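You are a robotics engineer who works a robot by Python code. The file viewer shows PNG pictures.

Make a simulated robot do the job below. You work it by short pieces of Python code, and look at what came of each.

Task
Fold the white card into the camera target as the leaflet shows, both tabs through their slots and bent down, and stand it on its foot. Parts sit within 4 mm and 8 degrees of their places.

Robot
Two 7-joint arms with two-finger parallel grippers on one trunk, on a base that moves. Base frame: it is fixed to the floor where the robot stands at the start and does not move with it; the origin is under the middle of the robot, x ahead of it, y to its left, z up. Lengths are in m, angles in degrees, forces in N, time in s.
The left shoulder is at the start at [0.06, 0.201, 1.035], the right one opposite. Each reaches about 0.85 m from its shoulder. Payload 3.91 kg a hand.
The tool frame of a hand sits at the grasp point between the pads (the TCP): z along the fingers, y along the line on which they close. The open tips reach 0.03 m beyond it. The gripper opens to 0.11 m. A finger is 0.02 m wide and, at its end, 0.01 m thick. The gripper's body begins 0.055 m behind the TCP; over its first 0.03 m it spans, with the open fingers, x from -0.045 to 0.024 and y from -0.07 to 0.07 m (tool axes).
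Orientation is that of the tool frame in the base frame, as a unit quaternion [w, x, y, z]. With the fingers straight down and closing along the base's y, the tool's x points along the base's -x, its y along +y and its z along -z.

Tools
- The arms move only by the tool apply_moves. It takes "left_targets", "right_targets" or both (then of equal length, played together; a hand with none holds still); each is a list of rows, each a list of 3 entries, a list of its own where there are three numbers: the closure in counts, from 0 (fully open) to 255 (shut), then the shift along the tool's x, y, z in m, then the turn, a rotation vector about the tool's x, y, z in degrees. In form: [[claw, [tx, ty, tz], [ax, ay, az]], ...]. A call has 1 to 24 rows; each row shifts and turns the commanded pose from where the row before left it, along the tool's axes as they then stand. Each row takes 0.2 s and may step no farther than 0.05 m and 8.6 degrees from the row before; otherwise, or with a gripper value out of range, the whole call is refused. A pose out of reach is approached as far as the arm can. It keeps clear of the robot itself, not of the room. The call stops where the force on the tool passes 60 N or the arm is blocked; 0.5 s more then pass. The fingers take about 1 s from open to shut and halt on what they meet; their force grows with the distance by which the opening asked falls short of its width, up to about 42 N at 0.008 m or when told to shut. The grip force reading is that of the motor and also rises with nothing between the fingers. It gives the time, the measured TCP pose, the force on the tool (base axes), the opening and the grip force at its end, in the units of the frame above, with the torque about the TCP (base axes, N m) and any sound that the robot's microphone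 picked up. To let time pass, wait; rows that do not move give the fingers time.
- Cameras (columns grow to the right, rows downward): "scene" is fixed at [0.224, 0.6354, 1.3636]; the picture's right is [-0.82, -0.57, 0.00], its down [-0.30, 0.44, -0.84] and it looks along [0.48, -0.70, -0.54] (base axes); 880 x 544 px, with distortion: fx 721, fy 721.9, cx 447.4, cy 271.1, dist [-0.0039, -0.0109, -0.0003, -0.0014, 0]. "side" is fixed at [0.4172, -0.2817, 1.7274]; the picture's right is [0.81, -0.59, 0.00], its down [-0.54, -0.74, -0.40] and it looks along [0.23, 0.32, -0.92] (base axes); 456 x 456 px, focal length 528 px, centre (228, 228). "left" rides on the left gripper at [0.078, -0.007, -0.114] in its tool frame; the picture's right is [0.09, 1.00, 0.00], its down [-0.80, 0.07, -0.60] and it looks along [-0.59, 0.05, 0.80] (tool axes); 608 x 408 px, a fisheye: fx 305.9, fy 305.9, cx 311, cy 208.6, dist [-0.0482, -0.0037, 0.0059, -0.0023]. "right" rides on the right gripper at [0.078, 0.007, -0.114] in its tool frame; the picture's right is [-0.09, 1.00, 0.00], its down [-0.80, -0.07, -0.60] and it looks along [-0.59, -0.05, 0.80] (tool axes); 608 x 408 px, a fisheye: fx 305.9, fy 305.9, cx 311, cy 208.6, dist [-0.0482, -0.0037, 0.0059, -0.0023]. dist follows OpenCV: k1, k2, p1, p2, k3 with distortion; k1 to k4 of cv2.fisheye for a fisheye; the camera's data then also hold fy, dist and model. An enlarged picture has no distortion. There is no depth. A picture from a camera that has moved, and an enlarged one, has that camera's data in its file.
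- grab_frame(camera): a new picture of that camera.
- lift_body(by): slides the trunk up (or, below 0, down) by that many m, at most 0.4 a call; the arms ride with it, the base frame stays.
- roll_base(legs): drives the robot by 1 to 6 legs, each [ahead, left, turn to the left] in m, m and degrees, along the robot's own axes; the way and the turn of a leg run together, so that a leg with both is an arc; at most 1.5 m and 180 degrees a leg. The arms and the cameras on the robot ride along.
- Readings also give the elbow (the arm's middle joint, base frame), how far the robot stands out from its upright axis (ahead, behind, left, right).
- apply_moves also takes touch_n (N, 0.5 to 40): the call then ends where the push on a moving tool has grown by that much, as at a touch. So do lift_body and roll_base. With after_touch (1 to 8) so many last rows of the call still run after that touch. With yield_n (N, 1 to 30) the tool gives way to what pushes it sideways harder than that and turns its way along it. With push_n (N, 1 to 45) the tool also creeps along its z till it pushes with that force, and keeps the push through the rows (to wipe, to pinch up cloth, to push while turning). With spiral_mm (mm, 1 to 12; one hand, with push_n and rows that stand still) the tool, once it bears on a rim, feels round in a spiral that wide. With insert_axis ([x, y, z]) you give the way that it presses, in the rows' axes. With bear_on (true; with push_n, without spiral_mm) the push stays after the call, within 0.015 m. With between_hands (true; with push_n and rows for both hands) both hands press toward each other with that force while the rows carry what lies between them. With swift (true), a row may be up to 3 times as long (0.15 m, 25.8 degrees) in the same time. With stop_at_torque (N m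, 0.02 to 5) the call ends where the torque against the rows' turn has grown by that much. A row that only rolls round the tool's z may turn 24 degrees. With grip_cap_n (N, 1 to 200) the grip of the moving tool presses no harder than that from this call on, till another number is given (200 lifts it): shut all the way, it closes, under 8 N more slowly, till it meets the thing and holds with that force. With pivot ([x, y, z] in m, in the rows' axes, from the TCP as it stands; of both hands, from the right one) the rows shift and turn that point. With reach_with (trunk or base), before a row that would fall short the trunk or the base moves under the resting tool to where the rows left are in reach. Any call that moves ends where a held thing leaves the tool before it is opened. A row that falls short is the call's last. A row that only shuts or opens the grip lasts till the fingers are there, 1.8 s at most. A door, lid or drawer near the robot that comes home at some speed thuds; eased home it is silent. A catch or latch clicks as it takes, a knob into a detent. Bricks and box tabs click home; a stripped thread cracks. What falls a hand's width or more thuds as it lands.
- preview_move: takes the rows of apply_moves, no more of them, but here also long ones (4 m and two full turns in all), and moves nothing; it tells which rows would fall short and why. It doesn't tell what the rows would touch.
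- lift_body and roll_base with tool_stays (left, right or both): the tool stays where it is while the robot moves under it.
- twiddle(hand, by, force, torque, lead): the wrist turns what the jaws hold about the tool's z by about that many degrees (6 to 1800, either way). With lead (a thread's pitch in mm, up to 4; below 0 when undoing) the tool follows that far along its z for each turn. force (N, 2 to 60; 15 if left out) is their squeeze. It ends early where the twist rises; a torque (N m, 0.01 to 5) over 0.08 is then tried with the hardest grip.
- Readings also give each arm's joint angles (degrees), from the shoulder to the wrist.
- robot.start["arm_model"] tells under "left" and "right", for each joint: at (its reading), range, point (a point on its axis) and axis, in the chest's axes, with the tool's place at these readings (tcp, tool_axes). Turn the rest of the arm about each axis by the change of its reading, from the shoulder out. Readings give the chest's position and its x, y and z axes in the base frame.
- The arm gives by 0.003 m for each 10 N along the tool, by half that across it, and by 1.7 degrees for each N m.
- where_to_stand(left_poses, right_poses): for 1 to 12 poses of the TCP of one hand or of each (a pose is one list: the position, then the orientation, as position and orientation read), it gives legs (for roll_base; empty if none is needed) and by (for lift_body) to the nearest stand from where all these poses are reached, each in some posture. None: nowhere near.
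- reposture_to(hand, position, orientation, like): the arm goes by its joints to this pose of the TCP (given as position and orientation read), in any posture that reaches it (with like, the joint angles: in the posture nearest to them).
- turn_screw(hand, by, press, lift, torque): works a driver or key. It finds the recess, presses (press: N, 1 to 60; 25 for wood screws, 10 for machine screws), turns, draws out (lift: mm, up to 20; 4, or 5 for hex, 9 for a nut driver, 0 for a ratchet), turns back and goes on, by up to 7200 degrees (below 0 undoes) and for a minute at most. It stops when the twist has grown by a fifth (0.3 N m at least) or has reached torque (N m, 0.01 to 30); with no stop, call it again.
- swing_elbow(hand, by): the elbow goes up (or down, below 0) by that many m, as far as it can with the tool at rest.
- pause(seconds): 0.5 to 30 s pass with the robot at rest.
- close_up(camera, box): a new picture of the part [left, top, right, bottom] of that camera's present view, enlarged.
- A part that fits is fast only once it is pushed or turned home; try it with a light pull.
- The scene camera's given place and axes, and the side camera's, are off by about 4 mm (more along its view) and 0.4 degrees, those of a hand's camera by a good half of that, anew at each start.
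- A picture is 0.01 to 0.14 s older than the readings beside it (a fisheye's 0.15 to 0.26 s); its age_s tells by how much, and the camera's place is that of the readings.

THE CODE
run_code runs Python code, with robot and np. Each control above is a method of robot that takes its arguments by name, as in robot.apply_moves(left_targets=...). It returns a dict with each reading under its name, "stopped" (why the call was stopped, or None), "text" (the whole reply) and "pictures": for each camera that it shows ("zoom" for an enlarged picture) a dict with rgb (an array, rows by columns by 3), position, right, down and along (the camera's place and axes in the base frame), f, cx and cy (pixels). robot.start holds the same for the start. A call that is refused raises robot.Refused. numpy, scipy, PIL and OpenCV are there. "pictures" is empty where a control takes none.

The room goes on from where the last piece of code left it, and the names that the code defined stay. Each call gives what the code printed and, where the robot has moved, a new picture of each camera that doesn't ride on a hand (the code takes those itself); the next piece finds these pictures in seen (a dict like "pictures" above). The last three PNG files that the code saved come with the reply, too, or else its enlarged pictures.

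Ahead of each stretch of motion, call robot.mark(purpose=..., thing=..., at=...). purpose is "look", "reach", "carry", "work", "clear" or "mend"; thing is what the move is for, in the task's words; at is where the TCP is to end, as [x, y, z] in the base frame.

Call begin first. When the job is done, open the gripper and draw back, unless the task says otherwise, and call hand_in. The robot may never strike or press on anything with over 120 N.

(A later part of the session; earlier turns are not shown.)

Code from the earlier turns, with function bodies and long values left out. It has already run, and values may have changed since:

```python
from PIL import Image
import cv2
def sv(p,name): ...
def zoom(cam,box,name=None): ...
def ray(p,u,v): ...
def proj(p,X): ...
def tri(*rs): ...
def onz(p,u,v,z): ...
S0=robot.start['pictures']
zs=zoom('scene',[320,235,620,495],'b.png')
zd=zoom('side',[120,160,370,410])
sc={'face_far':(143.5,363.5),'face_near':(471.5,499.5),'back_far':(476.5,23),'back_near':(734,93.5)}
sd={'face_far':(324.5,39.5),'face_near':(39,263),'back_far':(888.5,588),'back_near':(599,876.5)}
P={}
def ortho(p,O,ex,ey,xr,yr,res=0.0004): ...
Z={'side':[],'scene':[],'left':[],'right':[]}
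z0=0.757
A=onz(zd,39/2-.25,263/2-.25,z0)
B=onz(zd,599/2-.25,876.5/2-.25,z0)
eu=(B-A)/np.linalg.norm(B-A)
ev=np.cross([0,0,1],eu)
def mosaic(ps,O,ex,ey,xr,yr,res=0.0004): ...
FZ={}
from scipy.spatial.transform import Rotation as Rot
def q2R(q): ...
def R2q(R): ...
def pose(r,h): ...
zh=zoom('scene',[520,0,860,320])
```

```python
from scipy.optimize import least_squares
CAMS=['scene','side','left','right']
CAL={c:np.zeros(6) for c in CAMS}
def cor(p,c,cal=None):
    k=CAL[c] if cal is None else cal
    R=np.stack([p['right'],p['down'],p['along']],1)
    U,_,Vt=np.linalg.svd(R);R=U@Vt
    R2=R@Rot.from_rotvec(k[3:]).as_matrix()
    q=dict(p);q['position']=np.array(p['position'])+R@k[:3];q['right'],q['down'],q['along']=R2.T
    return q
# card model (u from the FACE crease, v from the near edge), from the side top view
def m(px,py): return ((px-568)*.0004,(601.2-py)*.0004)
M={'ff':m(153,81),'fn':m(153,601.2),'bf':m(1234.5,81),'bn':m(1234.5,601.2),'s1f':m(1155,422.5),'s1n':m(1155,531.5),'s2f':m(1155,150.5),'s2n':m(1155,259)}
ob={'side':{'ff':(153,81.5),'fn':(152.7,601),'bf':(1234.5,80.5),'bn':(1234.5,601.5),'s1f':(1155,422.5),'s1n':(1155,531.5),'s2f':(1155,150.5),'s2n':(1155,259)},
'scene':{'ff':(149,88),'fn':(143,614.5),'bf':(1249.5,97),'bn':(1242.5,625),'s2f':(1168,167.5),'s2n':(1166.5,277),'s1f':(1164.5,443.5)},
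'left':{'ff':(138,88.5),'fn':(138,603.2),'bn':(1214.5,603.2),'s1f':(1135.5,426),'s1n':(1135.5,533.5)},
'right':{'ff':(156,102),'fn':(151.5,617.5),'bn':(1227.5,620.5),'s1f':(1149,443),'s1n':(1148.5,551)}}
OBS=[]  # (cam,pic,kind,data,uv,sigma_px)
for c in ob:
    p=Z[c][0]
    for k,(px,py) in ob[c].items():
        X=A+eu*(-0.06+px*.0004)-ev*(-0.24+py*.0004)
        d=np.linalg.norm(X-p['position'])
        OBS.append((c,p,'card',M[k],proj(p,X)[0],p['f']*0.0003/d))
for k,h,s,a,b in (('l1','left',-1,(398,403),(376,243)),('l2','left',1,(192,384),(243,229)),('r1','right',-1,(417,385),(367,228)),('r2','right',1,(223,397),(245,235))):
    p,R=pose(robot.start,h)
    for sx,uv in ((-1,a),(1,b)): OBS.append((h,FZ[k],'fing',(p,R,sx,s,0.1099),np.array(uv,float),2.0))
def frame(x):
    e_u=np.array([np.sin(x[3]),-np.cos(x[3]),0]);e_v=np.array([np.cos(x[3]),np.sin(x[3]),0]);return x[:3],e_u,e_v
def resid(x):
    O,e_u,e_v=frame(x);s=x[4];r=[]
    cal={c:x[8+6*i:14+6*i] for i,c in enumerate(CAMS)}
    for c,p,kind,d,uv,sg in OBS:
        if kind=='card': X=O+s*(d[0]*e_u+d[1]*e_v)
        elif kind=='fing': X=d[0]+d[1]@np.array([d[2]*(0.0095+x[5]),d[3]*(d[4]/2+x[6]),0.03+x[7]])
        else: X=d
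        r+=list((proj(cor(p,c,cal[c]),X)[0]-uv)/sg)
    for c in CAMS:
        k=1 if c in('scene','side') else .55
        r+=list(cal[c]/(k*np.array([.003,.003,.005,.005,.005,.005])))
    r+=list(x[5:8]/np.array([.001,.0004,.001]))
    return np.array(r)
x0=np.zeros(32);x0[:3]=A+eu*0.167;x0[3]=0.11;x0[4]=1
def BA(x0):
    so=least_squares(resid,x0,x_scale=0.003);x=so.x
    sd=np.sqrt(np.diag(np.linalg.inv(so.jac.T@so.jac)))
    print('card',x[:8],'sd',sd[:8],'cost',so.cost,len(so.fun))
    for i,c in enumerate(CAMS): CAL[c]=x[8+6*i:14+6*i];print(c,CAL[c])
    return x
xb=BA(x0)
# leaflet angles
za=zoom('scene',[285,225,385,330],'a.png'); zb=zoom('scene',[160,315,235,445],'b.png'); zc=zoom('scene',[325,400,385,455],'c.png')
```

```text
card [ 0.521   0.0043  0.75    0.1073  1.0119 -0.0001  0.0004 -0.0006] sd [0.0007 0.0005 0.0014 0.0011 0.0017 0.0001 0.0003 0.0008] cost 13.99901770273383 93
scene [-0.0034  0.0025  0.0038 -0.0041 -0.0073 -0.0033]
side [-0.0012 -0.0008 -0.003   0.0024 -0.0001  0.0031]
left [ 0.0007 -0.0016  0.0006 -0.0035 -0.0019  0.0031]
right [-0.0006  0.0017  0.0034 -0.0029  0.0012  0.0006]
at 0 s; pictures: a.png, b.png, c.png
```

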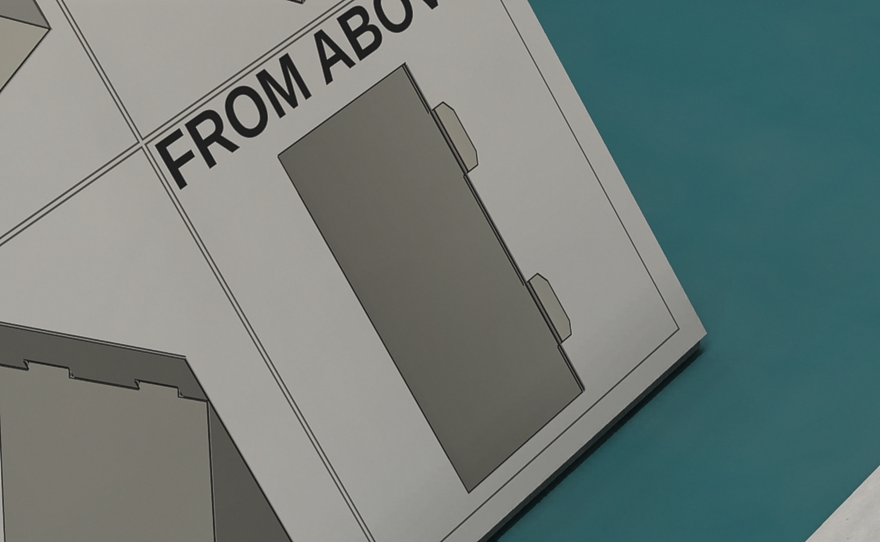

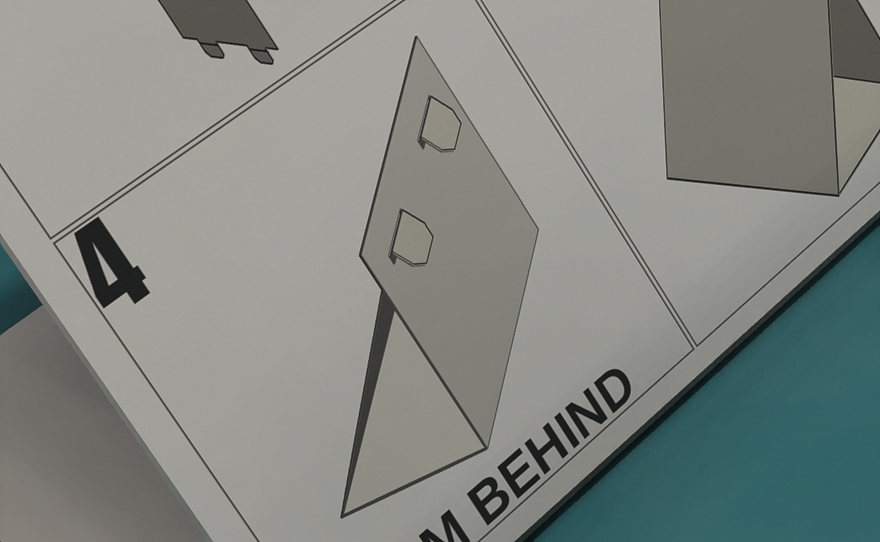

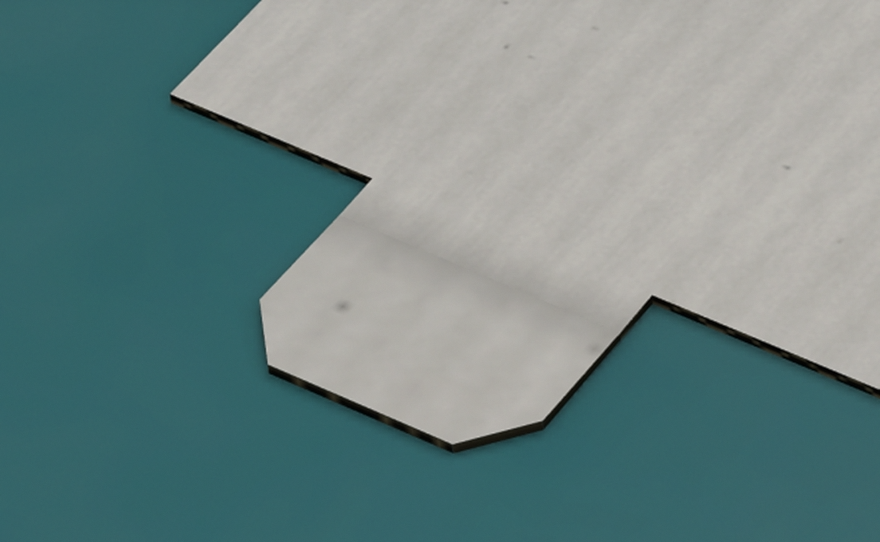

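```python
O,eu,ev=frame(xb);ew=np.array([0,0,1.]);sca=xb[4]
pc=cor(zc,'scene');X=onz(pc,268,365,O[2]);print(proj(pc,[X,X-[0,0,.001],X-[0,0,.0015],X-[0,0,.002]]))
print(zc['rgb'][395:420,350].astype(int).sum(1))
H=cv2.getPerspectiveTransform(np.float32([[278,156],[406,63.5],[584.5,390],[468.5,493]]),np.float32([[50,50],[50+111.5*5,50],[50+111.5*5,50+210.5*5],[50,50+210.5*5]]))
Image.fromarray(cv2.warpPerspective(za['rgb'],H,(800,1150),flags=cv2.INTER_CUBIC)).save('a.png')
im=mosaic([cor(p,'side') for p in Z['side']],O,eu,-ev,[-0.21,0.29],[-0.22,0.01],0.0002)
g=im.astype(float).mean(2)
us=np.arange(-0.21,0.29,0.0002)
def prof(v0,v1): return g[int((0.22-v1)/.0002):int((0.22-v0)/.0002)].mean(0)
pr=prof(0.04,0.06)+prof(0.15,0.17)
from scipy.ndimage import gaussian_filter1d as gf
for a,b in((-0.182,-0.170),(-0.01,0.01),(0.1,0.12)):
    k=(us>a)&(us<b);print('crease',us[k][np.argmin(gf(pr,4)[k])])
for pp,rs in ((pr,((-0.205,-0.19),(0.23,0.241),(0.241,0.25),(0.26,0.28))),(prof(0.08,0.09),((-0.175,-0.16),))):
    for a,b in rs:
        k=(us>a)&(us<b);print('edge',us[k][np.argmax(abs(np.gradient(gf(pp,1)))[k])])
```

```text
[[268.     365.    ]
 [268.7157 371.133 ]
 [269.0732 374.1965]
 [269.4305 377.2581]]
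[519 522 522 556 523 268  79  53  46  29  20  12  20  84 151 183 186 196
 205 216 222 226 229 234 239]
crease -0.174999999999999
crease 0.0004000000000060344
crease 0.11020000000000915
edge -0.19899999999999968
edge 0.2374000000000128
edge 0.244600000000013
edge 0.26940000000001374
edge -0.1681999999999988
at 0 s; pictures: a.png
```

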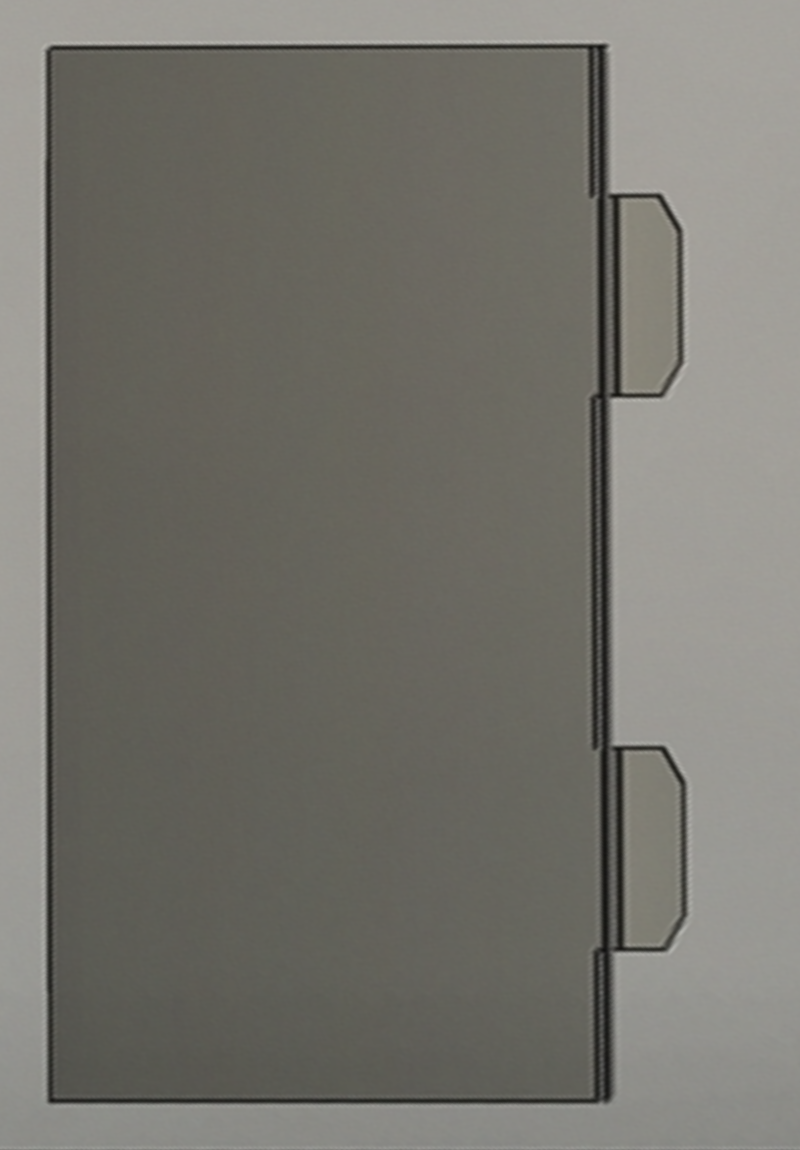

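```python
from scipy.spatial.transform import Slerp
TH=0.0015; FOOT=0.110
C={'O':O-ew*TH/2,'B':np.stack([eu,ev,ew],1)}
def W(p): return C['O']+C['B']@np.array(p,float)
def Cc(X): return C['B'].T@(np.array(X,float)-C['O'])
rad=np.radians
G={'left':dict(s=0.065,v=0.0165,yaw=12.),'right':dict(s=0.135,v=0.0155,yaw=-20.)}
def grip_pose(h,ang,back=0,up=0,g=None):
    g=g or G[h];a=rad(ang);ps=rad(g['yaw']);v=np.array([0,1.,0])
    if h=='left': d=np.array([-np.cos(a),0,np.sin(a)]);c=np.zeros(3)
    else: d=np.array([np.cos(a),0,np.sin(a)]);c=np.array([FOOT,0,0])
    z=np.cos(ps)*v+np.sin(ps)*d;x=-np.cos(ps)*d+np.sin(ps)*v
    R=np.stack([x,np.cross(z,x),z],1)
    p=c+g['s']*d+g['v']*v-(0.03+back)*z+np.array([0,0,up])
    return W(p),C['B']@R
def rows(start,poses,claws):
    p,R=start;out=[]
    if np.isscalar(claws): claws=[claws]*len(poses)
    for (p2,R2),c in zip(poses,claws):
        out.append([int(round(c)),[float(t) for t in R.T@(p2-p)],[float(t) for t in np.degrees(Rot.from_matrix(R.T@R2).as_rotvec())]]);p,R=p2,R2
    return out
seq=[(0,0,.05),(0,0,0),(0,30,0),(0,60,0),(0,90,0),(0,115,0),(40,90,0),(80,70,0),(110,65,0),(145,65,0),(140,75,0),(130,90,0)]
L=[grip_pose('left',a,k) for a,b,k in seq];Rr=[grip_pose('right',b,k) for a,b,k in seq]
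last=robot.start
r=robot.preview_move(left_targets=rows(pose(last,'left'),L,200),right_targets=rows(pose(last,'right'),Rr,200));print(r)
print(L[1],Rr[1])
```

```text
{'stopped': None, 'text': 'right hand would fall short: row 6, 7 (row 6: the arm would meet the other arm; short by 0.054 m and 22.0 degrees; another posture of the arm reaches the last pose; with reach_with the robot looks for a place from which the rows are in reach)', 'right hand would fall short': 'row 6, 7 (row 6: the arm would meet the other arm; short by 0.054 m and 22.0 degrees; another posture of the arm reaches the last pose; with reach_with the robot looks for a place from which the rows are in reach)', 'pictures': {}}
(array([0.5019, 0.0613, 0.7492]), array([[ 0.3115,  0.    ,  0.9503],
       [-0.9503,  0.    ,  0.3115],
       [ 0.    , -1.    ,  0.    ]])) (array([ 0.5357, -0.2509,  0.7492]), array([[-0.4407,  0.    ,  0.8977],
       [ 0.8977,  0.    ,  0.4407],
       [ 0.    ,  1.    ,  0.    ]]))
at 0 s; pictures: scene, side
```

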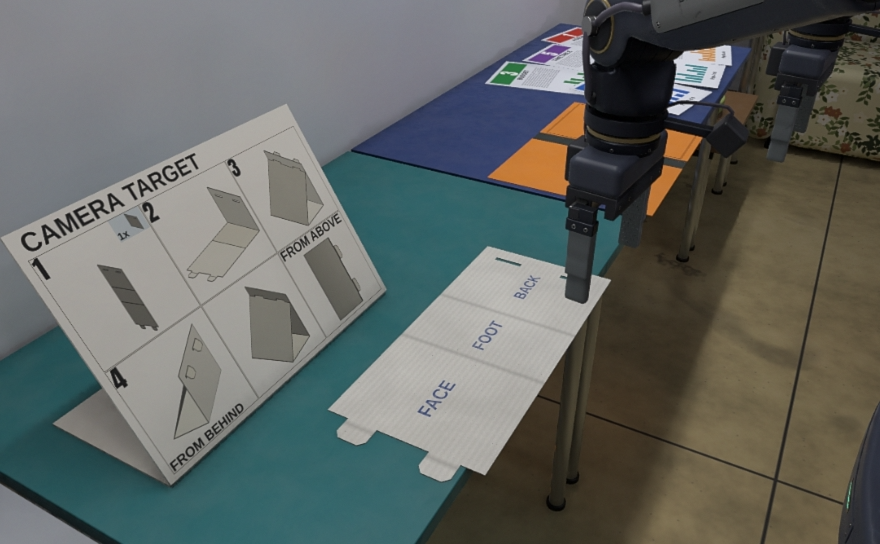

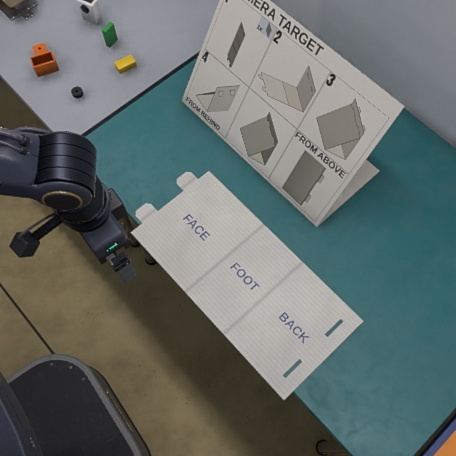

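```python
seq=[(0,0,.05),(0,0,0),(0,45,0),(0,90,0),(0,100,0),(0,110,0),(0,120,0),(0,130,0),(0,100,0),(20,75,0),(50,65,0),(80,65,0),(110,65,0),(147,65,0),(142,70,0),(136,80,0),(130,90,0),(130,95,0),(135,100,0)]
import time
t=time.time()
for gl in [(0.065,0),(0.065,-12),(0.09,0),(0.09,-12),(0.09,12),(0.05,-15)]:
  for gr in [(0.14,-20),(0.14,-35),(0.14,0)]:
    g1=dict(s=gl[0],v=.016,yaw=gl[1]);g2=dict(s=gr[0],v=.015,yaw=gr[1])
    L=[grip_pose('left',a,k,g=g1) for a,b,k in seq];Rr=[grip_pose('right',b,k,g=g2) for a,b,k in seq]
    r=robot.preview_move(left_targets=rows(pose(last,'left'),L,250),right_targets=rows(pose(last,'right'),Rr,250));print(gl,gr,[ (k[:5],v[:110]) for k,v in r.items() if 'short' in k] or r['text'])
print(time.time()-t)
```

```text
(0.065, 0) (0.14, -20) [('right', 'row 6, 7, 8, 9, 18, 19 (row 6: the arm would meet the other arm; short by 0.007 m and 2.0 degrees; another pos')]
(0.065, 0) (0.14, -35) every row is in reach
(0.065, 0) (0.14, 0) [('right', 'row 8, 17, 18, 19 (row 8: the arm would meet the other arm; short by 0.011 m and 4.0 degrees; another posture ')]
(0.065, -12) (0.14, -20) [('left ', 'row 19 (row 19: the arm would meet the other arm; short by 0.005 m and 4.0 degrees; another posture of the arm'), ('right', 'row 17, 18, 19 (row 17: the arm would meet the other arm; short by 0.023 m and 9.0 degrees; another posture of')]
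(0.065, -12) (0.14, -35) [('right', 'row 19 (row 19: the arm would meet the other arm; short by 0.011 m and 4.0 degrees; another posture of the arm')]
(0.065, -12) (0.14, 0) [('left ', 'row 14 (row 14: the arm would meet the other arm; short by 0.009 m and 7.0 degrees; another posture of the arm'), ('right', 'row 15 (row 15: the arm would meet the other arm; short by 0.007 m and 3.0 degrees; another posture of the arm')]
(0.09, 0) (0.14, -20) [('right', 'row 8, 17, 18, 19 (row 8: the arm would meet the other arm; short by 0.017 m and 7.0 degrees; another posture ')]
(0.09, 0) (0.14, -35) every row is in reach
(0.09, 0) (0.14, 0) [('right', 'row 16, 17, 18, 19 (row 16: the arm would meet the other arm; short by 0.007 m and 3.0 degrees; another postur')]
(0.09, -12) (0.14, -20) [('left ', 'row 14, 15 (row 14: the arm would meet the other arm; short by 0.014 m and 8.0 degrees; another posture of the'), ('right', 'row 15 (row 15: the arm would meet the other arm; short by 0.014 m and 5.0 degrees; another posture of the arm')]
(0.09, -12) (0.14, -35) [('right', 'row 18, 19 (row 18: the arm would meet the other arm; short by 0.014 m and 5.0 degrees; another posture of the')]
(0.09, -12) (0.14, 0) [('left ', 'row 14, 15 (row 14: the arm would meet the other arm; short by 0.019 m and 11.0 degrees; another posture of th'), ('right', 'row 15 (row 15: the arm would meet the other arm; short by 0.007 m and 3.0 degrees; another posture of the arm')]
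(0.09, 12) (0.14, -20) [('right', 'row 5, 6, 7, 8, 9, 19 (row 5: the arm would meet the other arm; short by 0.011 m and 4.0 degrees; another post')]
(0.09, 12) (0.14, -35) [('right', 'row 6, 7, 8, 9 (row 6: the arm would meet the other arm; short by 0.021 m and 8.0 degrees; another posture of ')]
(0.09, 12) (0.14, 0) [('left ', 'row 19 (row 19: the arm would meet the other arm; short by 0.004 m and 3.0 degrees; another posture of the arm'), ('right', 'row 6, 7, 8, 9, 17, 18, 19 (row 6: the arm would meet the other arm; short by 0.006 m and 2.0 degrees; another')]
(0.05, -15) (0.14, -20) [('left ', 'row 19 (row 19: the arm would meet the other arm; short by 0.004 m and 4.0 degrees; another posture of the arm'), ('right', 'row 17, 18, 19 (row 17: the arm would meet the other arm; short by 0.016 m and 6.0 degrees; another posture of')]
(0.05, -15) (0.14, -35) [('right', 'row 19 (row 19: the arm would meet the other arm; short by 0.011 m and 4.0 degrees; another posture of the arm')]
(0.05, -15) (0.14, 0) [('left ', 'row 14 (row 14: the arm would meet the other arm; short by 0.006 m and 6.0 degrees; another posture of the arm'), ('right', 'row 15 (row 15: the arm would meet the other arm; short by 0.007 m and 3.0 degrees; another posture of the arm')]
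57.001444816589355
at 0 s; pictures: scene, side
```

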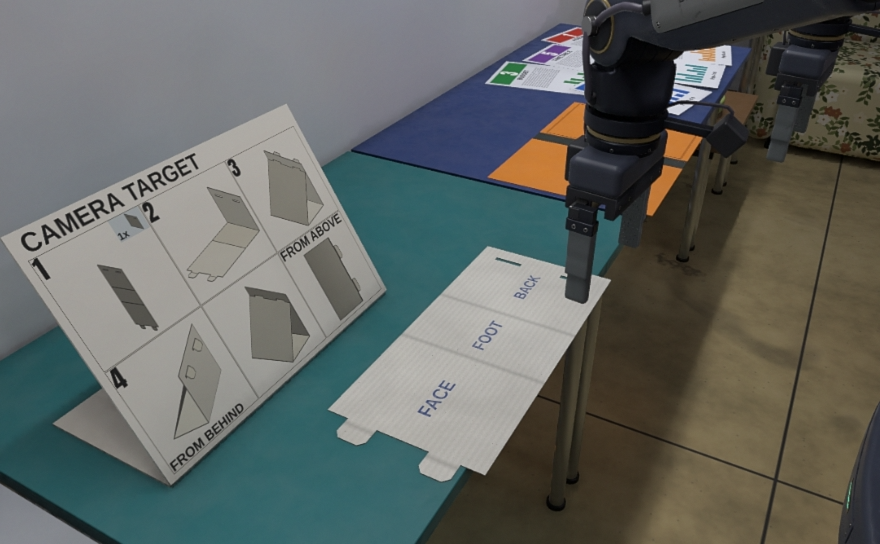

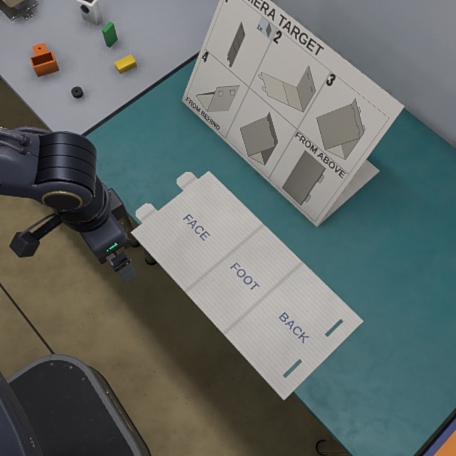

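```python
G={'left':dict(s=0.075,v=0.0185,yaw=0.),'right':dict(s=0.136,v=0.0138,yaw=-35.)}
def down_pose(u,v,w,sx=-1,tilt=0):
    t=rad(tilt);z=np.array([-np.sin(t),0,-np.cos(t)]);x=sx*np.array([np.cos(t),0,-np.sin(t)])
    return W(np.array([u,v,w])-0.03*z),C['B']@np.stack([x,np.cross(z,x),z],1)
def pv(L=None,Rr=None,cl=250,cr=250):
    kw={}
    if L: kw['left_targets']=rows(pose(last,'left'),L,cl)
    if Rr: kw['right_targets']=rows(pose(last,'right'),Rr,cr)
    print(robot.preview_move(**kw)['text'])
seq=[(0,0,.03),(0,0,0),(0,60,0),(0,100,0),(0,122,0),(20,75,0),(80,65,0),(147,65,0),(136,80,0),(130,93,0)]
for sx in(-1,1):
    L=[grip_pose('left',a,k) for a,b,k in seq];Rr=[grip_pose('right',b,k) for a,b,k in seq]
    a=grip_pose('left',130,0.035);e=down_pose(0.125,0.105,0.19,sx)
    sl=Slerp([0,1],Rot.from_matrix([a[1],e[1]]))
    L+=[a,(W([-0.05,-0.06,0.08]),sl(.15).as_matrix()),(W([-0.09,-0.01,0.17]),sl(.5).as_matrix()),(W([-0.02,0.09,0.23]),sl(.85).as_matrix()),e,down_pose(0.135,0.095,0.135,sx),down_pose(0.125,0.095,0.115,sx)]
    Rr+=[grip_pose('right',90)]*(len(L)-len(Rr))
    pv(L,Rr,[250]*10+[200,150,100,25,25,25,25])
```

```text
left hand would fall short: row 15, 16 (row 15: joint 4 at its end (1 is at the shoulder); short by 0.02 m and 2.0 degrees; another posture of the arm reaches the last pose; with reach_with the robot looks for a place from which the rows are in reach)
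left hand would fall short: row 15, 16 (row 15: joint 4 at its end (1 is at the shoulder); short by 0.033 m and 5.0 degrees; another posture of the arm reaches the last pose; with reach_with the robot looks for a place from which the rows are in reach)
at 0 s; pictures: scene, side
```

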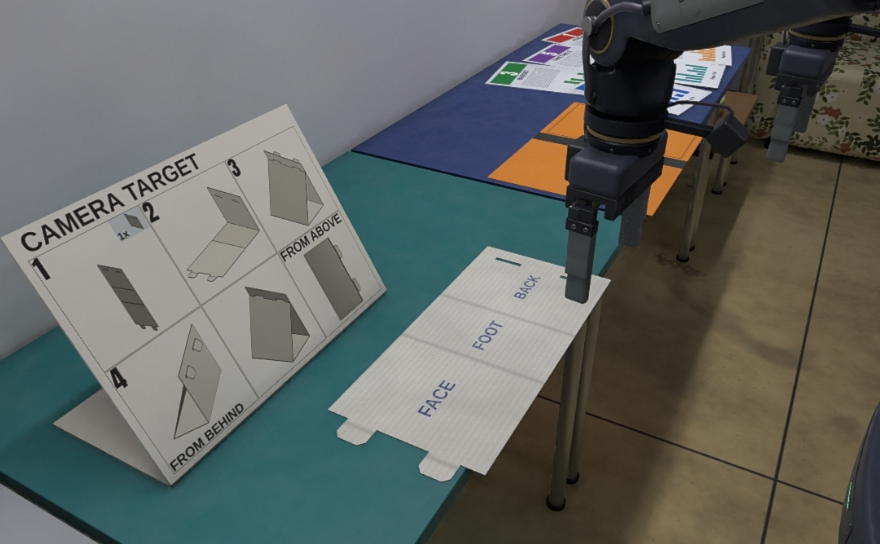

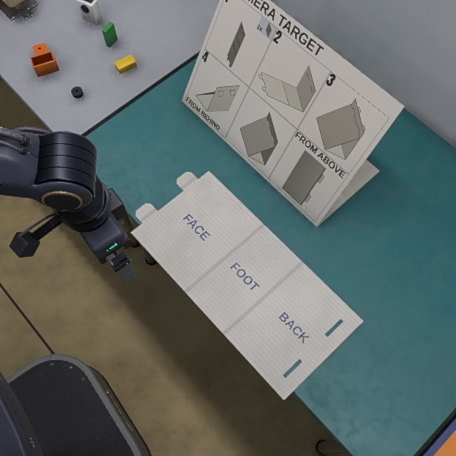

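```python
O_true=C['O'].copy()
def plan(sx=-1):
    L=[grip_pose('left',a,k) for a,b,k in seq];Rr=[grip_pose('right',b,k) for a,b,k in seq]
    a=grip_pose('left',130,0.035);e=down_pose(0.125,0.105,0.19,sx)
    sl=Slerp([0,1],Rot.from_matrix([a[1],e[1]]))
    L+=[a,(W([-0.05,-0.06,0.08]),sl(.15).as_matrix()),(W([-0.09,-0.01,0.17]),sl(.5).as_matrix()),(W([-0.02,0.09,0.23]),sl(.85).as_matrix()),e,down_pose(0.14,0.1,0.135,sx),down_pose(0.125,0.1,0.115,sx)]
    Rr+=[grip_pose('right',90)]*(len(L)-len(Rr))
    pv(L,Rr,[250]*10+[200,150,100,25,25,25,25])
for off in [(0.04,-0.05),(0.06,0),(0.02,-0.09),(0.06,-0.05)]:
    C['O']=O_true-np.array([off[0],off[1],0]);print(off);plan(-1);plan(1)
C['O']=O_true.copy()
```

```text
(0.04, -0.05)
left hand would fall short: row 12, 14, 15, 16, 17 (row 12: the arm would meet the robot's body; short by 0.044 m and 6.0 degrees; another posture of the arm reaches the last pose; with reach_with the robot looks for a place from which the rows are in reach)
right hand would fall short: row 4, 5, 6 (row 4: the arm would meet the other arm; short by 0.018 m and 7.0 degrees; another posture of the arm reaches the last pose; with reach_with the robot looks for a place from which the rows are in reach)
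left hand would fall short: row 12, 13, 14, 15, 16, 17 (row 12: joint 2, 6 at its end (1 is at the shoulder); short by 0.067 m and 15.0 degrees; another posture of the arm reaches the last pose; with reach_with the robot looks for a place from which the rows are in reach)
right hand would fall short: row 4, 5, 6 (row 4: the arm would meet the other arm; short by 0.018 m and 7.0 degrees; another posture of the arm reaches the last pose; with reach_with the robot looks for a place from which the rows are in reach)
(0.06, 0)
left hand would fall short: row 1, 11, 12, 13 (row 1: the arm would meet the robot's body; short by 0.057 m and 27.0 degrees; another posture of the arm reaches the last pose; with reach_with the robot looks for a place from which the rows are in reach)
right hand would fall short: row 5, 6, 10 (row 5: the arm would meet the other arm; short by 0.043 m and 16.0 degrees; another posture of the arm reaches the last pose; with reach_with the robot looks for a place from which the rows are in reach)
left hand would fall short: row 1, 11, 12, 13 (row 1: the arm would meet the robot's body; short by 0.057 m and 27.0 degrees; another posture of the arm reaches the last pose; with reach_with the robot looks for a place from which the rows are in reach)
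right hand would fall short: row 5, 6, 10 (row 5: the arm would meet the other arm; short by 0.043 m and 16.0 degrees; another posture of the arm reaches the last pose; with reach_with the robot looks for a place from which the rows are in reach)
(0.02, -0.09)
right hand would fall short: row 4, 5, 6 (row 4: the arm would meet the other arm; short by 0.012 m and 5.0 degrees; another posture of the arm reaches the last pose; with reach_with the robot looks for a place from which the rows are in reach)
right hand would fall short: row 4, 5, 6 (row 4: the arm would meet the other arm; short by 0.012 m and 5.0 degrees; another posture of the arm reaches the last pose; with reach_with the robot looks for a place from which the rows are in reach)
(0.06, -0.05)
left hand would fall short: row 1, 7 (row 1: the arm would meet the robot's body; short by 0.058 m and 27.0 degrees; another posture of the arm reaches the last pose; with reach_with the robot looks for a place from which the rows are in reach)
right hand would fall short: row 5, 6 (row 5: the arm would meet the other arm; short by 0.044 m and 17.0 degrees; another posture of the arm reaches the last pose; with reach_with the robot looks for a place from which the rows are in reach)
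left hand would fall short: row 1, 7 (row 1: the arm would meet the robot's body; short by 0.058 m and 27.0 degrees; another posture of the arm reaches the last pose; with reach_with the robot looks for a place from which the rows are in reach)
right hand would fall short: row 5, 6 (row 5: the arm would meet the other arm; short by 0.044 m and 17.0 degrees; another posture of the arm reaches the last pose; with reach_with the robot looks for a place from which the rows are in reach)
at 0 s; pictures: scene, side
```

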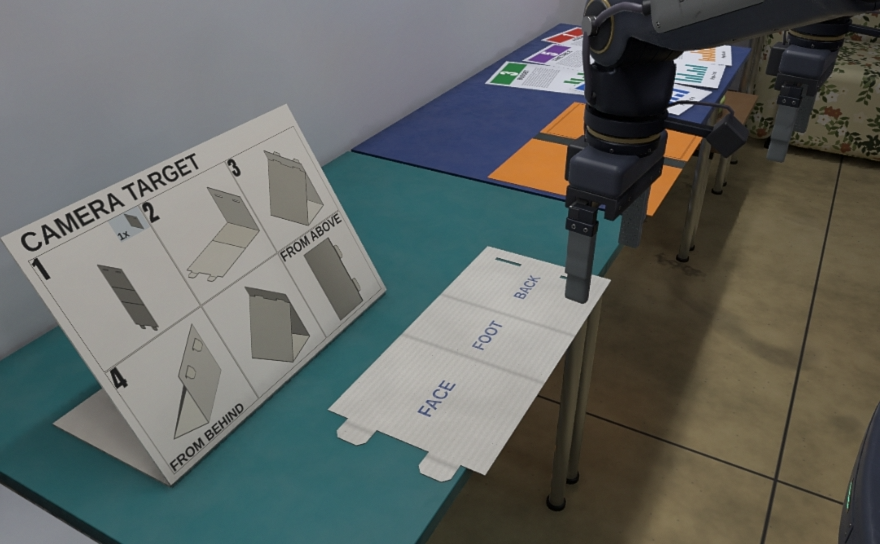

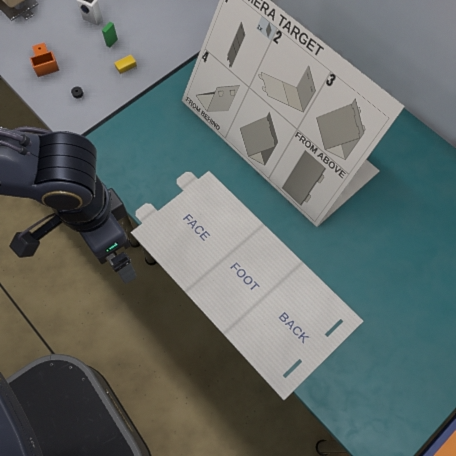

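```python
def ease(n,a=0.2):
    t=(np.arange(n)+.5)/n;w=np.minimum(1,np.minimum(t,1-t)/a+0.15);return np.cumsum(w)/w.sum()
def line(a,b,n):
    sl=Slerp([0,1],Rot.from_matrix([a[1],b[1]]))
    return [(a[0]+(b[0]-a[0])*t,sl(min(t,1)).as_matrix()) for t in ease(n)]
CMD={h:pose(last,h) for h in('left','right')}
LOG=[]
def show(r):
    print('t',r['t'],'stopped',r['stopped'],{k:v for k,v in r.items() if 'sound' in k or 'short' in k})
    for h in('left','right'):
        p,R=pose(r,h);cp,cR=CMD[h]
        print(h,'uvw',Cc(p),'err mm',C['B'].T@(p-cp)*1000,'deg',np.round(C['B'].T@np.degrees(Rot.from_matrix(R@cR.T).as_rotvec()),2),'F',np.round(C['B'].T@r[h+'_ft_force'],1),'T',np.round(C['B'].T@r[h+'_ft_torque'],2),'open',r[h+'_opening'],r[h+'_grip_force'],'\n   j',r[h+'_joint angles'],'elbow',r[h+'_elbow'])
def go(L=None,Rr=None,cl=255,cr=255,dry=False,**kw):
    global last
    k={}
    if L: k['left_targets']=rows(CMD['left'],L,cl)
    if Rr: k['right_targets']=rows(CMD['right'],Rr,cr)
    t=robot.preview_move(**k)['text']
    if dry or 'every row is in reach' not in t:
        print('NOT MOVED:',t);return None
    r=robot.apply_moves(**k,**kw);last=r;LOG.append(r)
    if L: CMD['left']=L[-1]
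    if Rr: CMD['right']=Rr[-1]
    show(r);return r
a=grip_pose('left',0,0.03);b=grip_pose('right',0,0.036)
robot.mark(purpose='reach',thing='white card: edges of its FACE and BACK',at=[float(t) for t in grip_pose('left',0)[0]])
cl=np.minimum(185,np.linspace(12,260,22))
r=go(line(CMD['left'],a,22),line(CMD['right'],b,22),cl,cl)
if r:
    print(r['text'])
    HP={c:robot.grab_frame(camera=c)['pictures'][c] for c in('left','right')}
    for c in HP: Image.fromarray(HP[c]['rgb']).resize((1216,816),Image.BICUBIC).save(c+'.png')
```

```text
t 5.6 stopped None {}
left uvw [-0.0767 -0.0429  0.0003] err mm [-1.674  -1.4319  0.2596] deg [-0.4  -0.04  0.22] F [-0.9 -0.   0.3] T [ 0.03 -0.04  0.05] open 0.0307 0.2 
   j [-24.0, 96.4, -8.8, 108.7, 32.9, -108.9, 91.0] elbow [0.3665, 0.0565, 1.0455]
right uvw [ 0.2822 -0.0412  0.0019] err mm [-1.6864 -0.9853  1.8596] deg [-0.04 -0.07  0.25] F [-0.2 -0.6  0.8] T [-0.01  0.02 -0.01] open 0.03 0.0 
   j [59.4, 74.4, 18.9, 89.7, 76.4, 61.4, -85.1] elbow [0.2245, -0.4973, 1.0236]
t: 5.6
left_position: [0.4701, 0.0759, 0.7495]
left_orientation: [-0.525, 0.529, -0.473, 0.47]
left_ft_force: [-0.1, 0.9, 0.3]
left_ft_torque: [-0.04, -0.03, 0.05]
left_opening: 0.0307
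left_grip_force: 0.2
left_joint angles: [-24.0, 96.4, -8.8, 108.7, 32.9, -108.9, 91.0]
left_elbow: [0.3665, 0.0565, 1.0455]
right_position: [0.5102, -0.2807, 0.7511]
right_orientation: [0.291, 0.291, 0.645, 0.644]
right_ft_force: [-0.6, 0.1, 0.8]
right_ft_torque: [0.02, 0.01, -0.01]
right_opening: 0.03
right_grip_force: 0.0
right_joint angles: [59.4, 74.4, 18.9, 89.7, 76.4, 61.4, -85.1]
right_elbow: [0.2245, -0.4973, 1.0236]
left joints allow a turn about the tool's z of: [210.0, -90.0]
right joints allow a turn about the tool's z of: [250.0, -90.0]
trunk travel left (down, up): [-0.479, 0.111]
robot x, y, heading: [0.0015, 0.0019, 0.1]
stands out: [0.539, 0.287, 0.292, 0.571]
chest position: [0.001, -0.0022, 1.0352]
chest axes: [[1.0, 0.0, -0.002], [0.0, 1.0, 0.0013], [0.002, -0.0013, 1.0]]
at 6 s; pictures: scene, side, left.png, right.png
```

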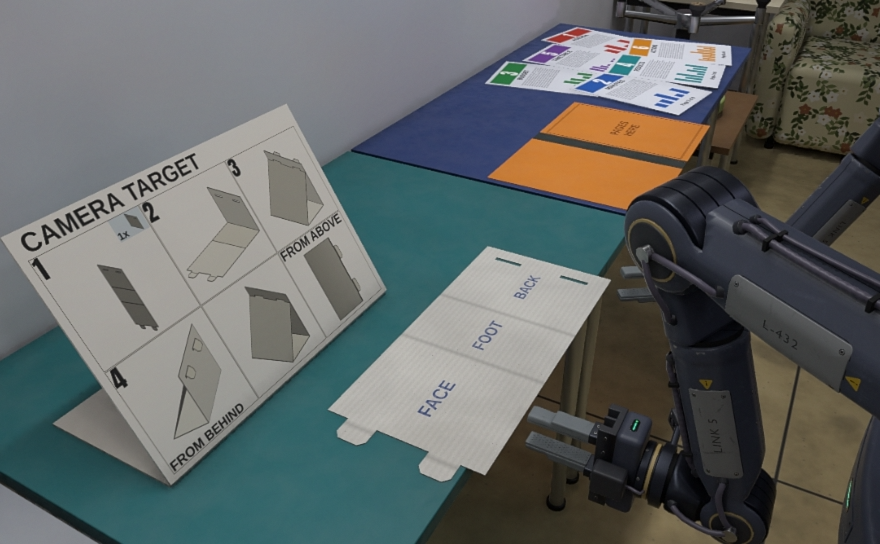

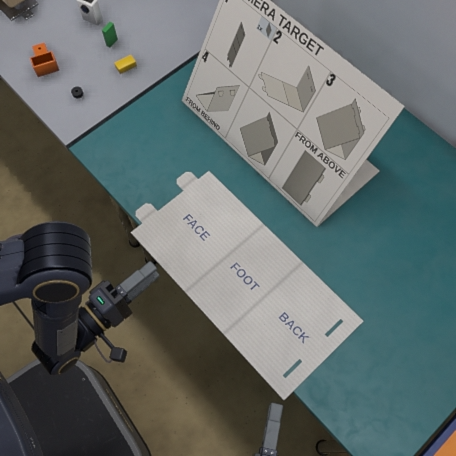

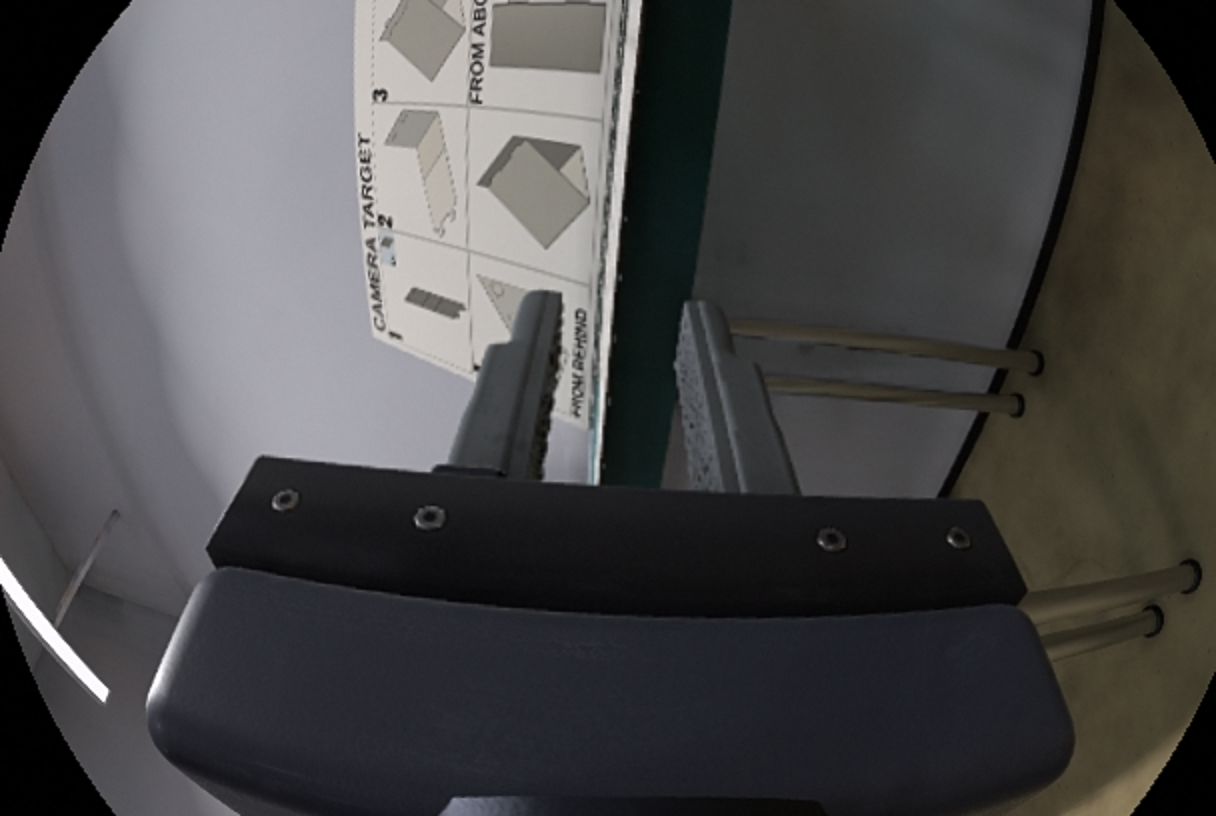

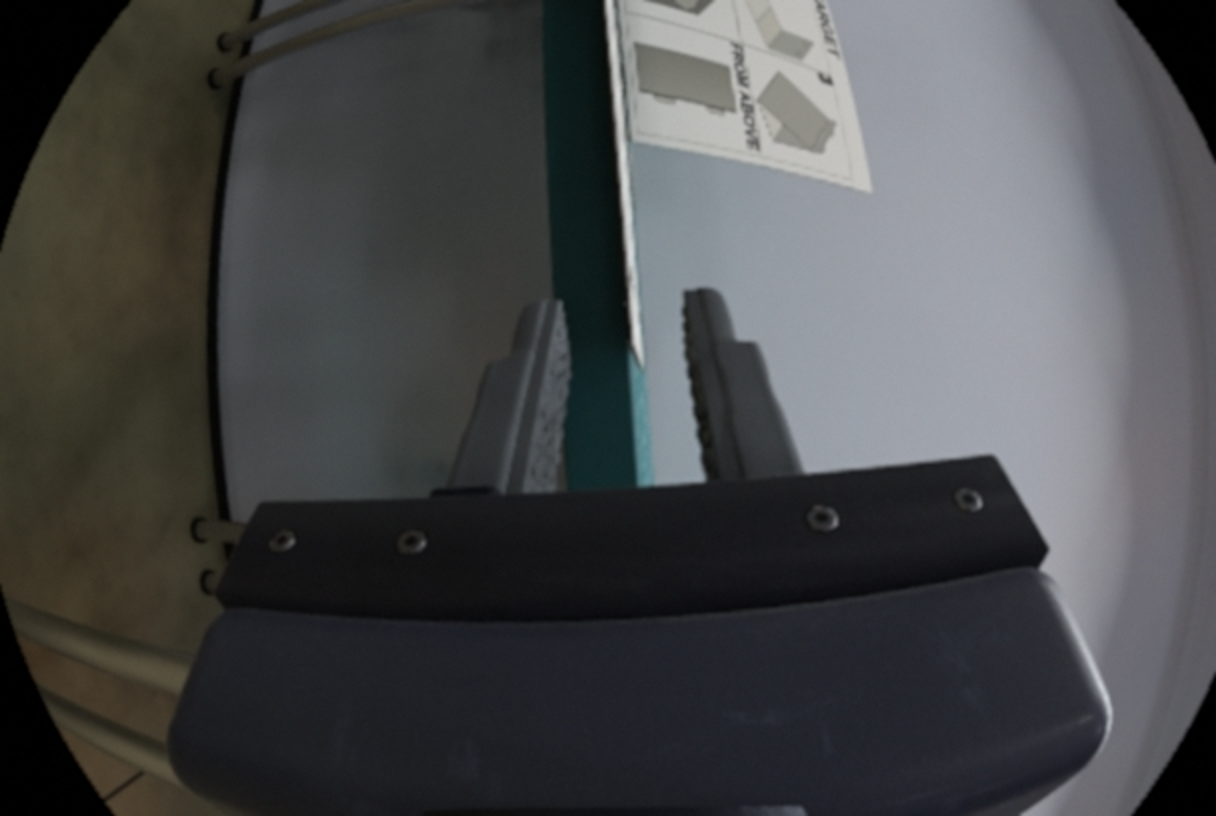

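```python
WID=0.2105
def card_lines(a,b,tab=0):
    df=np.array([-np.cos(rad(a)),0,np.sin(rad(a))]);db=np.array([np.cos(rad(b)),0,np.sin(rad(b))]);v=np.array([0,1.,0])
    dt=np.array([-np.cos(rad(a+tab)),0,np.sin(rad(a+tab))])
    F=lambda s,t:W(s*df+t*v);Bk=lambda s,t:W(np.array([FOOT,0,0])+s*db+t*v);T=lambda s,t:W(.175*df+s*dt+t*v)
    Ls=[[F(0,0),F(.1683,0),F(.1683,WID),F(0,WID),F(0,0),Bk(0,0),Bk(.1594,0),Bk(.1594,WID),Bk(0,WID),Bk(0,0)],[F(0,WID),Bk(0,WID)]]
    for c in(0.0502,0.1603):
        Ls.append([F(.1683,c-.02),T(0,c-.02),T(.016,c-.02),T(.024,c-.013),T(.024,c+.013),T(.016,c+.02),T(0,c+.02),F(.1683,c+.02)])
        Ls.append([Bk(.1274,c-.022),Bk(.1346,c-.022),Bk(.1346,c+.022),Bk(.1274,c+.022),Bk(.1274,c-.022)])
    return Ls
def finger_lines(r=None):
    r=r or last;Ls=[]
    for h in('left','right'):
        p,R=pose(r,h);o=r[h+'_opening']/2+.0004
        for s in(-1,1):
            Ls.append([p+R@np.array([x,s*y,0.0294]) for x,y in((-.0094,o),(.0094,o),(.0094,o+.0095),(-.0094,o+.0095),(-.0094,o))])
    return Ls
def over(p,c,Ls,gam=0.7,k=1,col=(255,0,0)):
    im=(255*(p['rgb']/255.)**gam).astype(np.uint8);q=cor(p,c)
    if k!=1: im=cv2.resize(im,None,fx=k,fy=k,interpolation=cv2.INTER_CUBIC)
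    for l in Ls:
        l=np.array(l)
        for a,b in zip(l[:-1],l[1:]):
            P_=a+(b-a)*np.linspace(0,1,12)[:,None];P_=P_[(P_-q['position'])@q['along']>0.02]
            if len(P_)<2: continue
            uv=(proj(q,P_)+.5)*k-.5
            cv2.polylines(im,[np.round(uv*16).astype(np.int32)],False,col,1,cv2.LINE_AA,4)
    return im
def hs(ims,name):
    h=max(i.shape[0] for i in ims);Image.fromarray(np.hstack([np.pad(i,((0,h-i.shape[0]),(0,4),(0,0))) for i in ims])).save(name)
def zat(c,X,half):
    p=robot.grab_frame(camera=c)['pictures'][c];u,v=proj(cor(p,c),X)[0];h,w=p['rgb'].shape[:2]
    hx=half*(w/h if c=='scene' else 1)
    return zoom(c,[int(max(0,u-hx)),int(max(0,v-half)),int(min(w,u+hx)),int(min(h,v+half))])
Ls=card_lines(0,0)+finger_lines()
pl=zoom('left',[265,120,355,210]);prr=zoom('right',[265,120,355,210])
hs([over(pl,'left',Ls),over(prr,'right',Ls)],'a.png')
s1=zat('side',W([-.075,-.01,0]),38);s2=zat('side',W([.26,-.005,0]),38)
hs([over(s1,'side',Ls,k=1.5),over(s2,'side',Ls,k=1.5)],'b.png')
s3=zat('scene',W([-.075,-.01,0]),45);s4=zat('scene',W([.26,-.005,0]),45)
hs([over(s3,'scene',Ls),over(s4,'scene',Ls)],'c.png')
```

```text
at 6 s; pictures: a.png, b.png, c.png
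```

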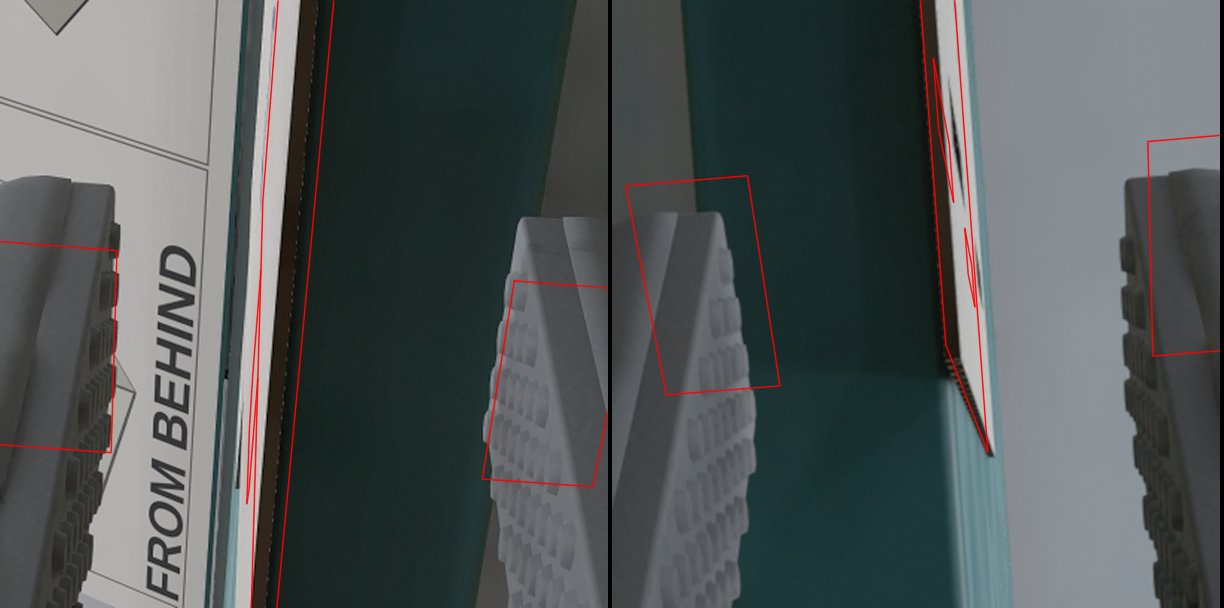

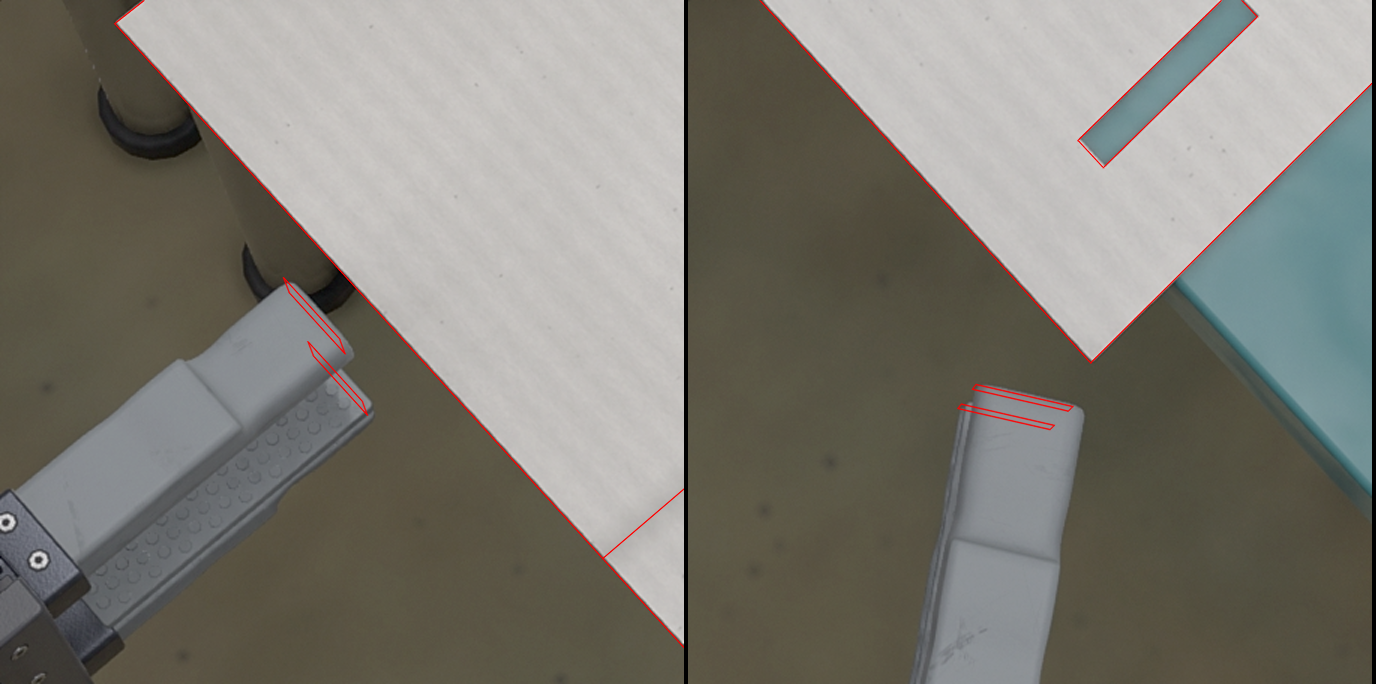

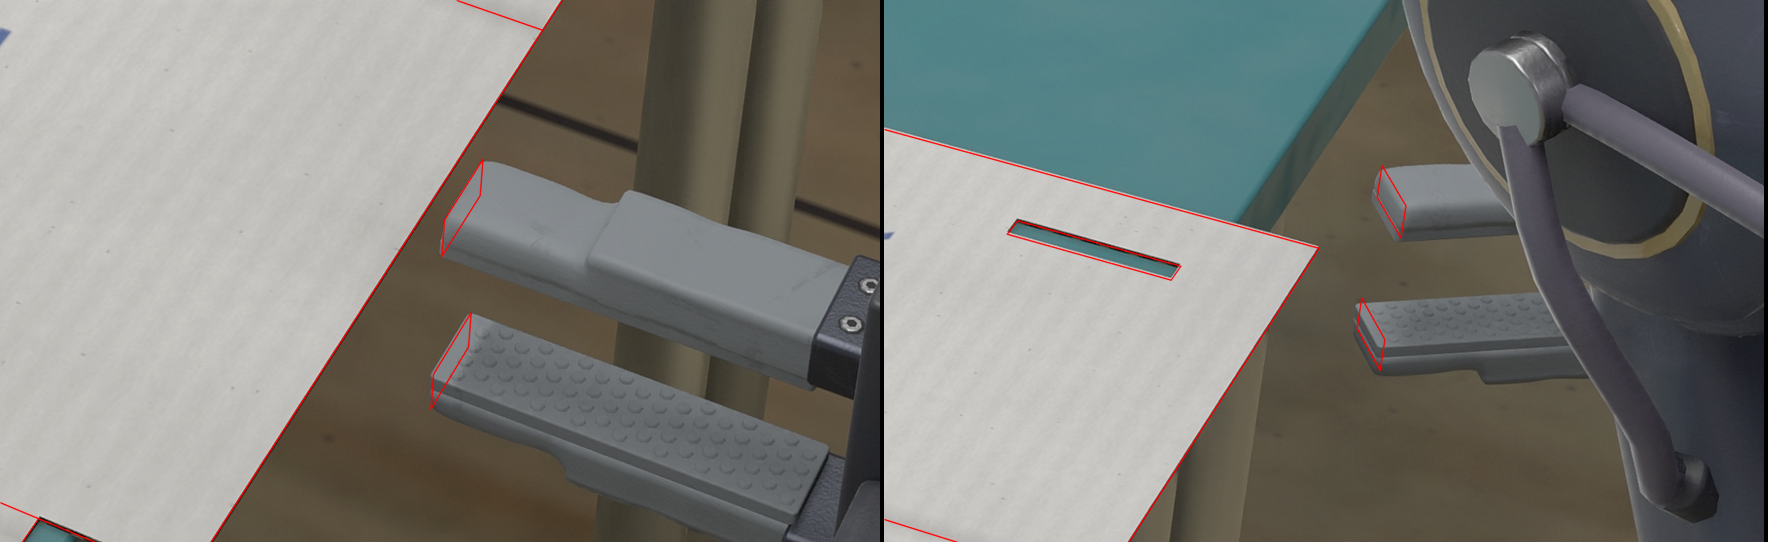

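```python
cor0=cor
HC={}
for h,p1 in(('left',pl),('right',prr)):
    for r_,p_ in((robot.start,S0[h]),(last,p1)):
        p,R=pose(r_,h);print(h,R.T@(p_['position']-p),R.T@p_['along'],R.T@p_['right'])
    p,R=pose(robot.start,h);q=cor0(S0[h],h)
    HC[h]=(R.T@(q['position']-p),R.T@np.stack([q['right'],q['down'],q['along']],1));print(' cal',HC[h][0],HC[h][1][:,2],HC[h][1][:,0])
def cor(p,c,cal=None):
    if c in HC and cal is None:
        P_,R=pose(last,c);q=dict(p);q['position']=P_+R@HC[c][0];q['right'],q['down'],q['along']=(R@HC[c][1]).T;return q
    return cor0(p,c,cal)
hs([over(pl,'left',Ls),over(prr,'right',Ls)],'a.png')
```

```text
left [ 0.0753 -0.0072 -0.1148] [-0.5897  0.0531  0.806 ] [ 0.088   0.9961 -0.0012]
left [ 0.0801 -0.0072 -0.1135] [-0.5902  0.052   0.8056] [ 0.0878  0.9961 -0.    ]
 cal [ 0.0763 -0.0066 -0.1133] [-0.5926  0.0514  0.8038] [ 0.0843  0.9964 -0.0015]
right [ 0.0788  0.0067 -0.1132] [-0.5924 -0.0537  0.8038] [-0.0873  0.9962  0.0021]
right [ 0.0767  0.0044 -0.1142] [-0.5948 -0.0525  0.8021] [-0.0901  0.9959 -0.0017]
 cal [ 0.0755  0.0059 -0.1115] [-0.5948 -0.0527  0.8021] [-0.0871  0.9962  0.0008]
at 6 s; pictures: a.png
```

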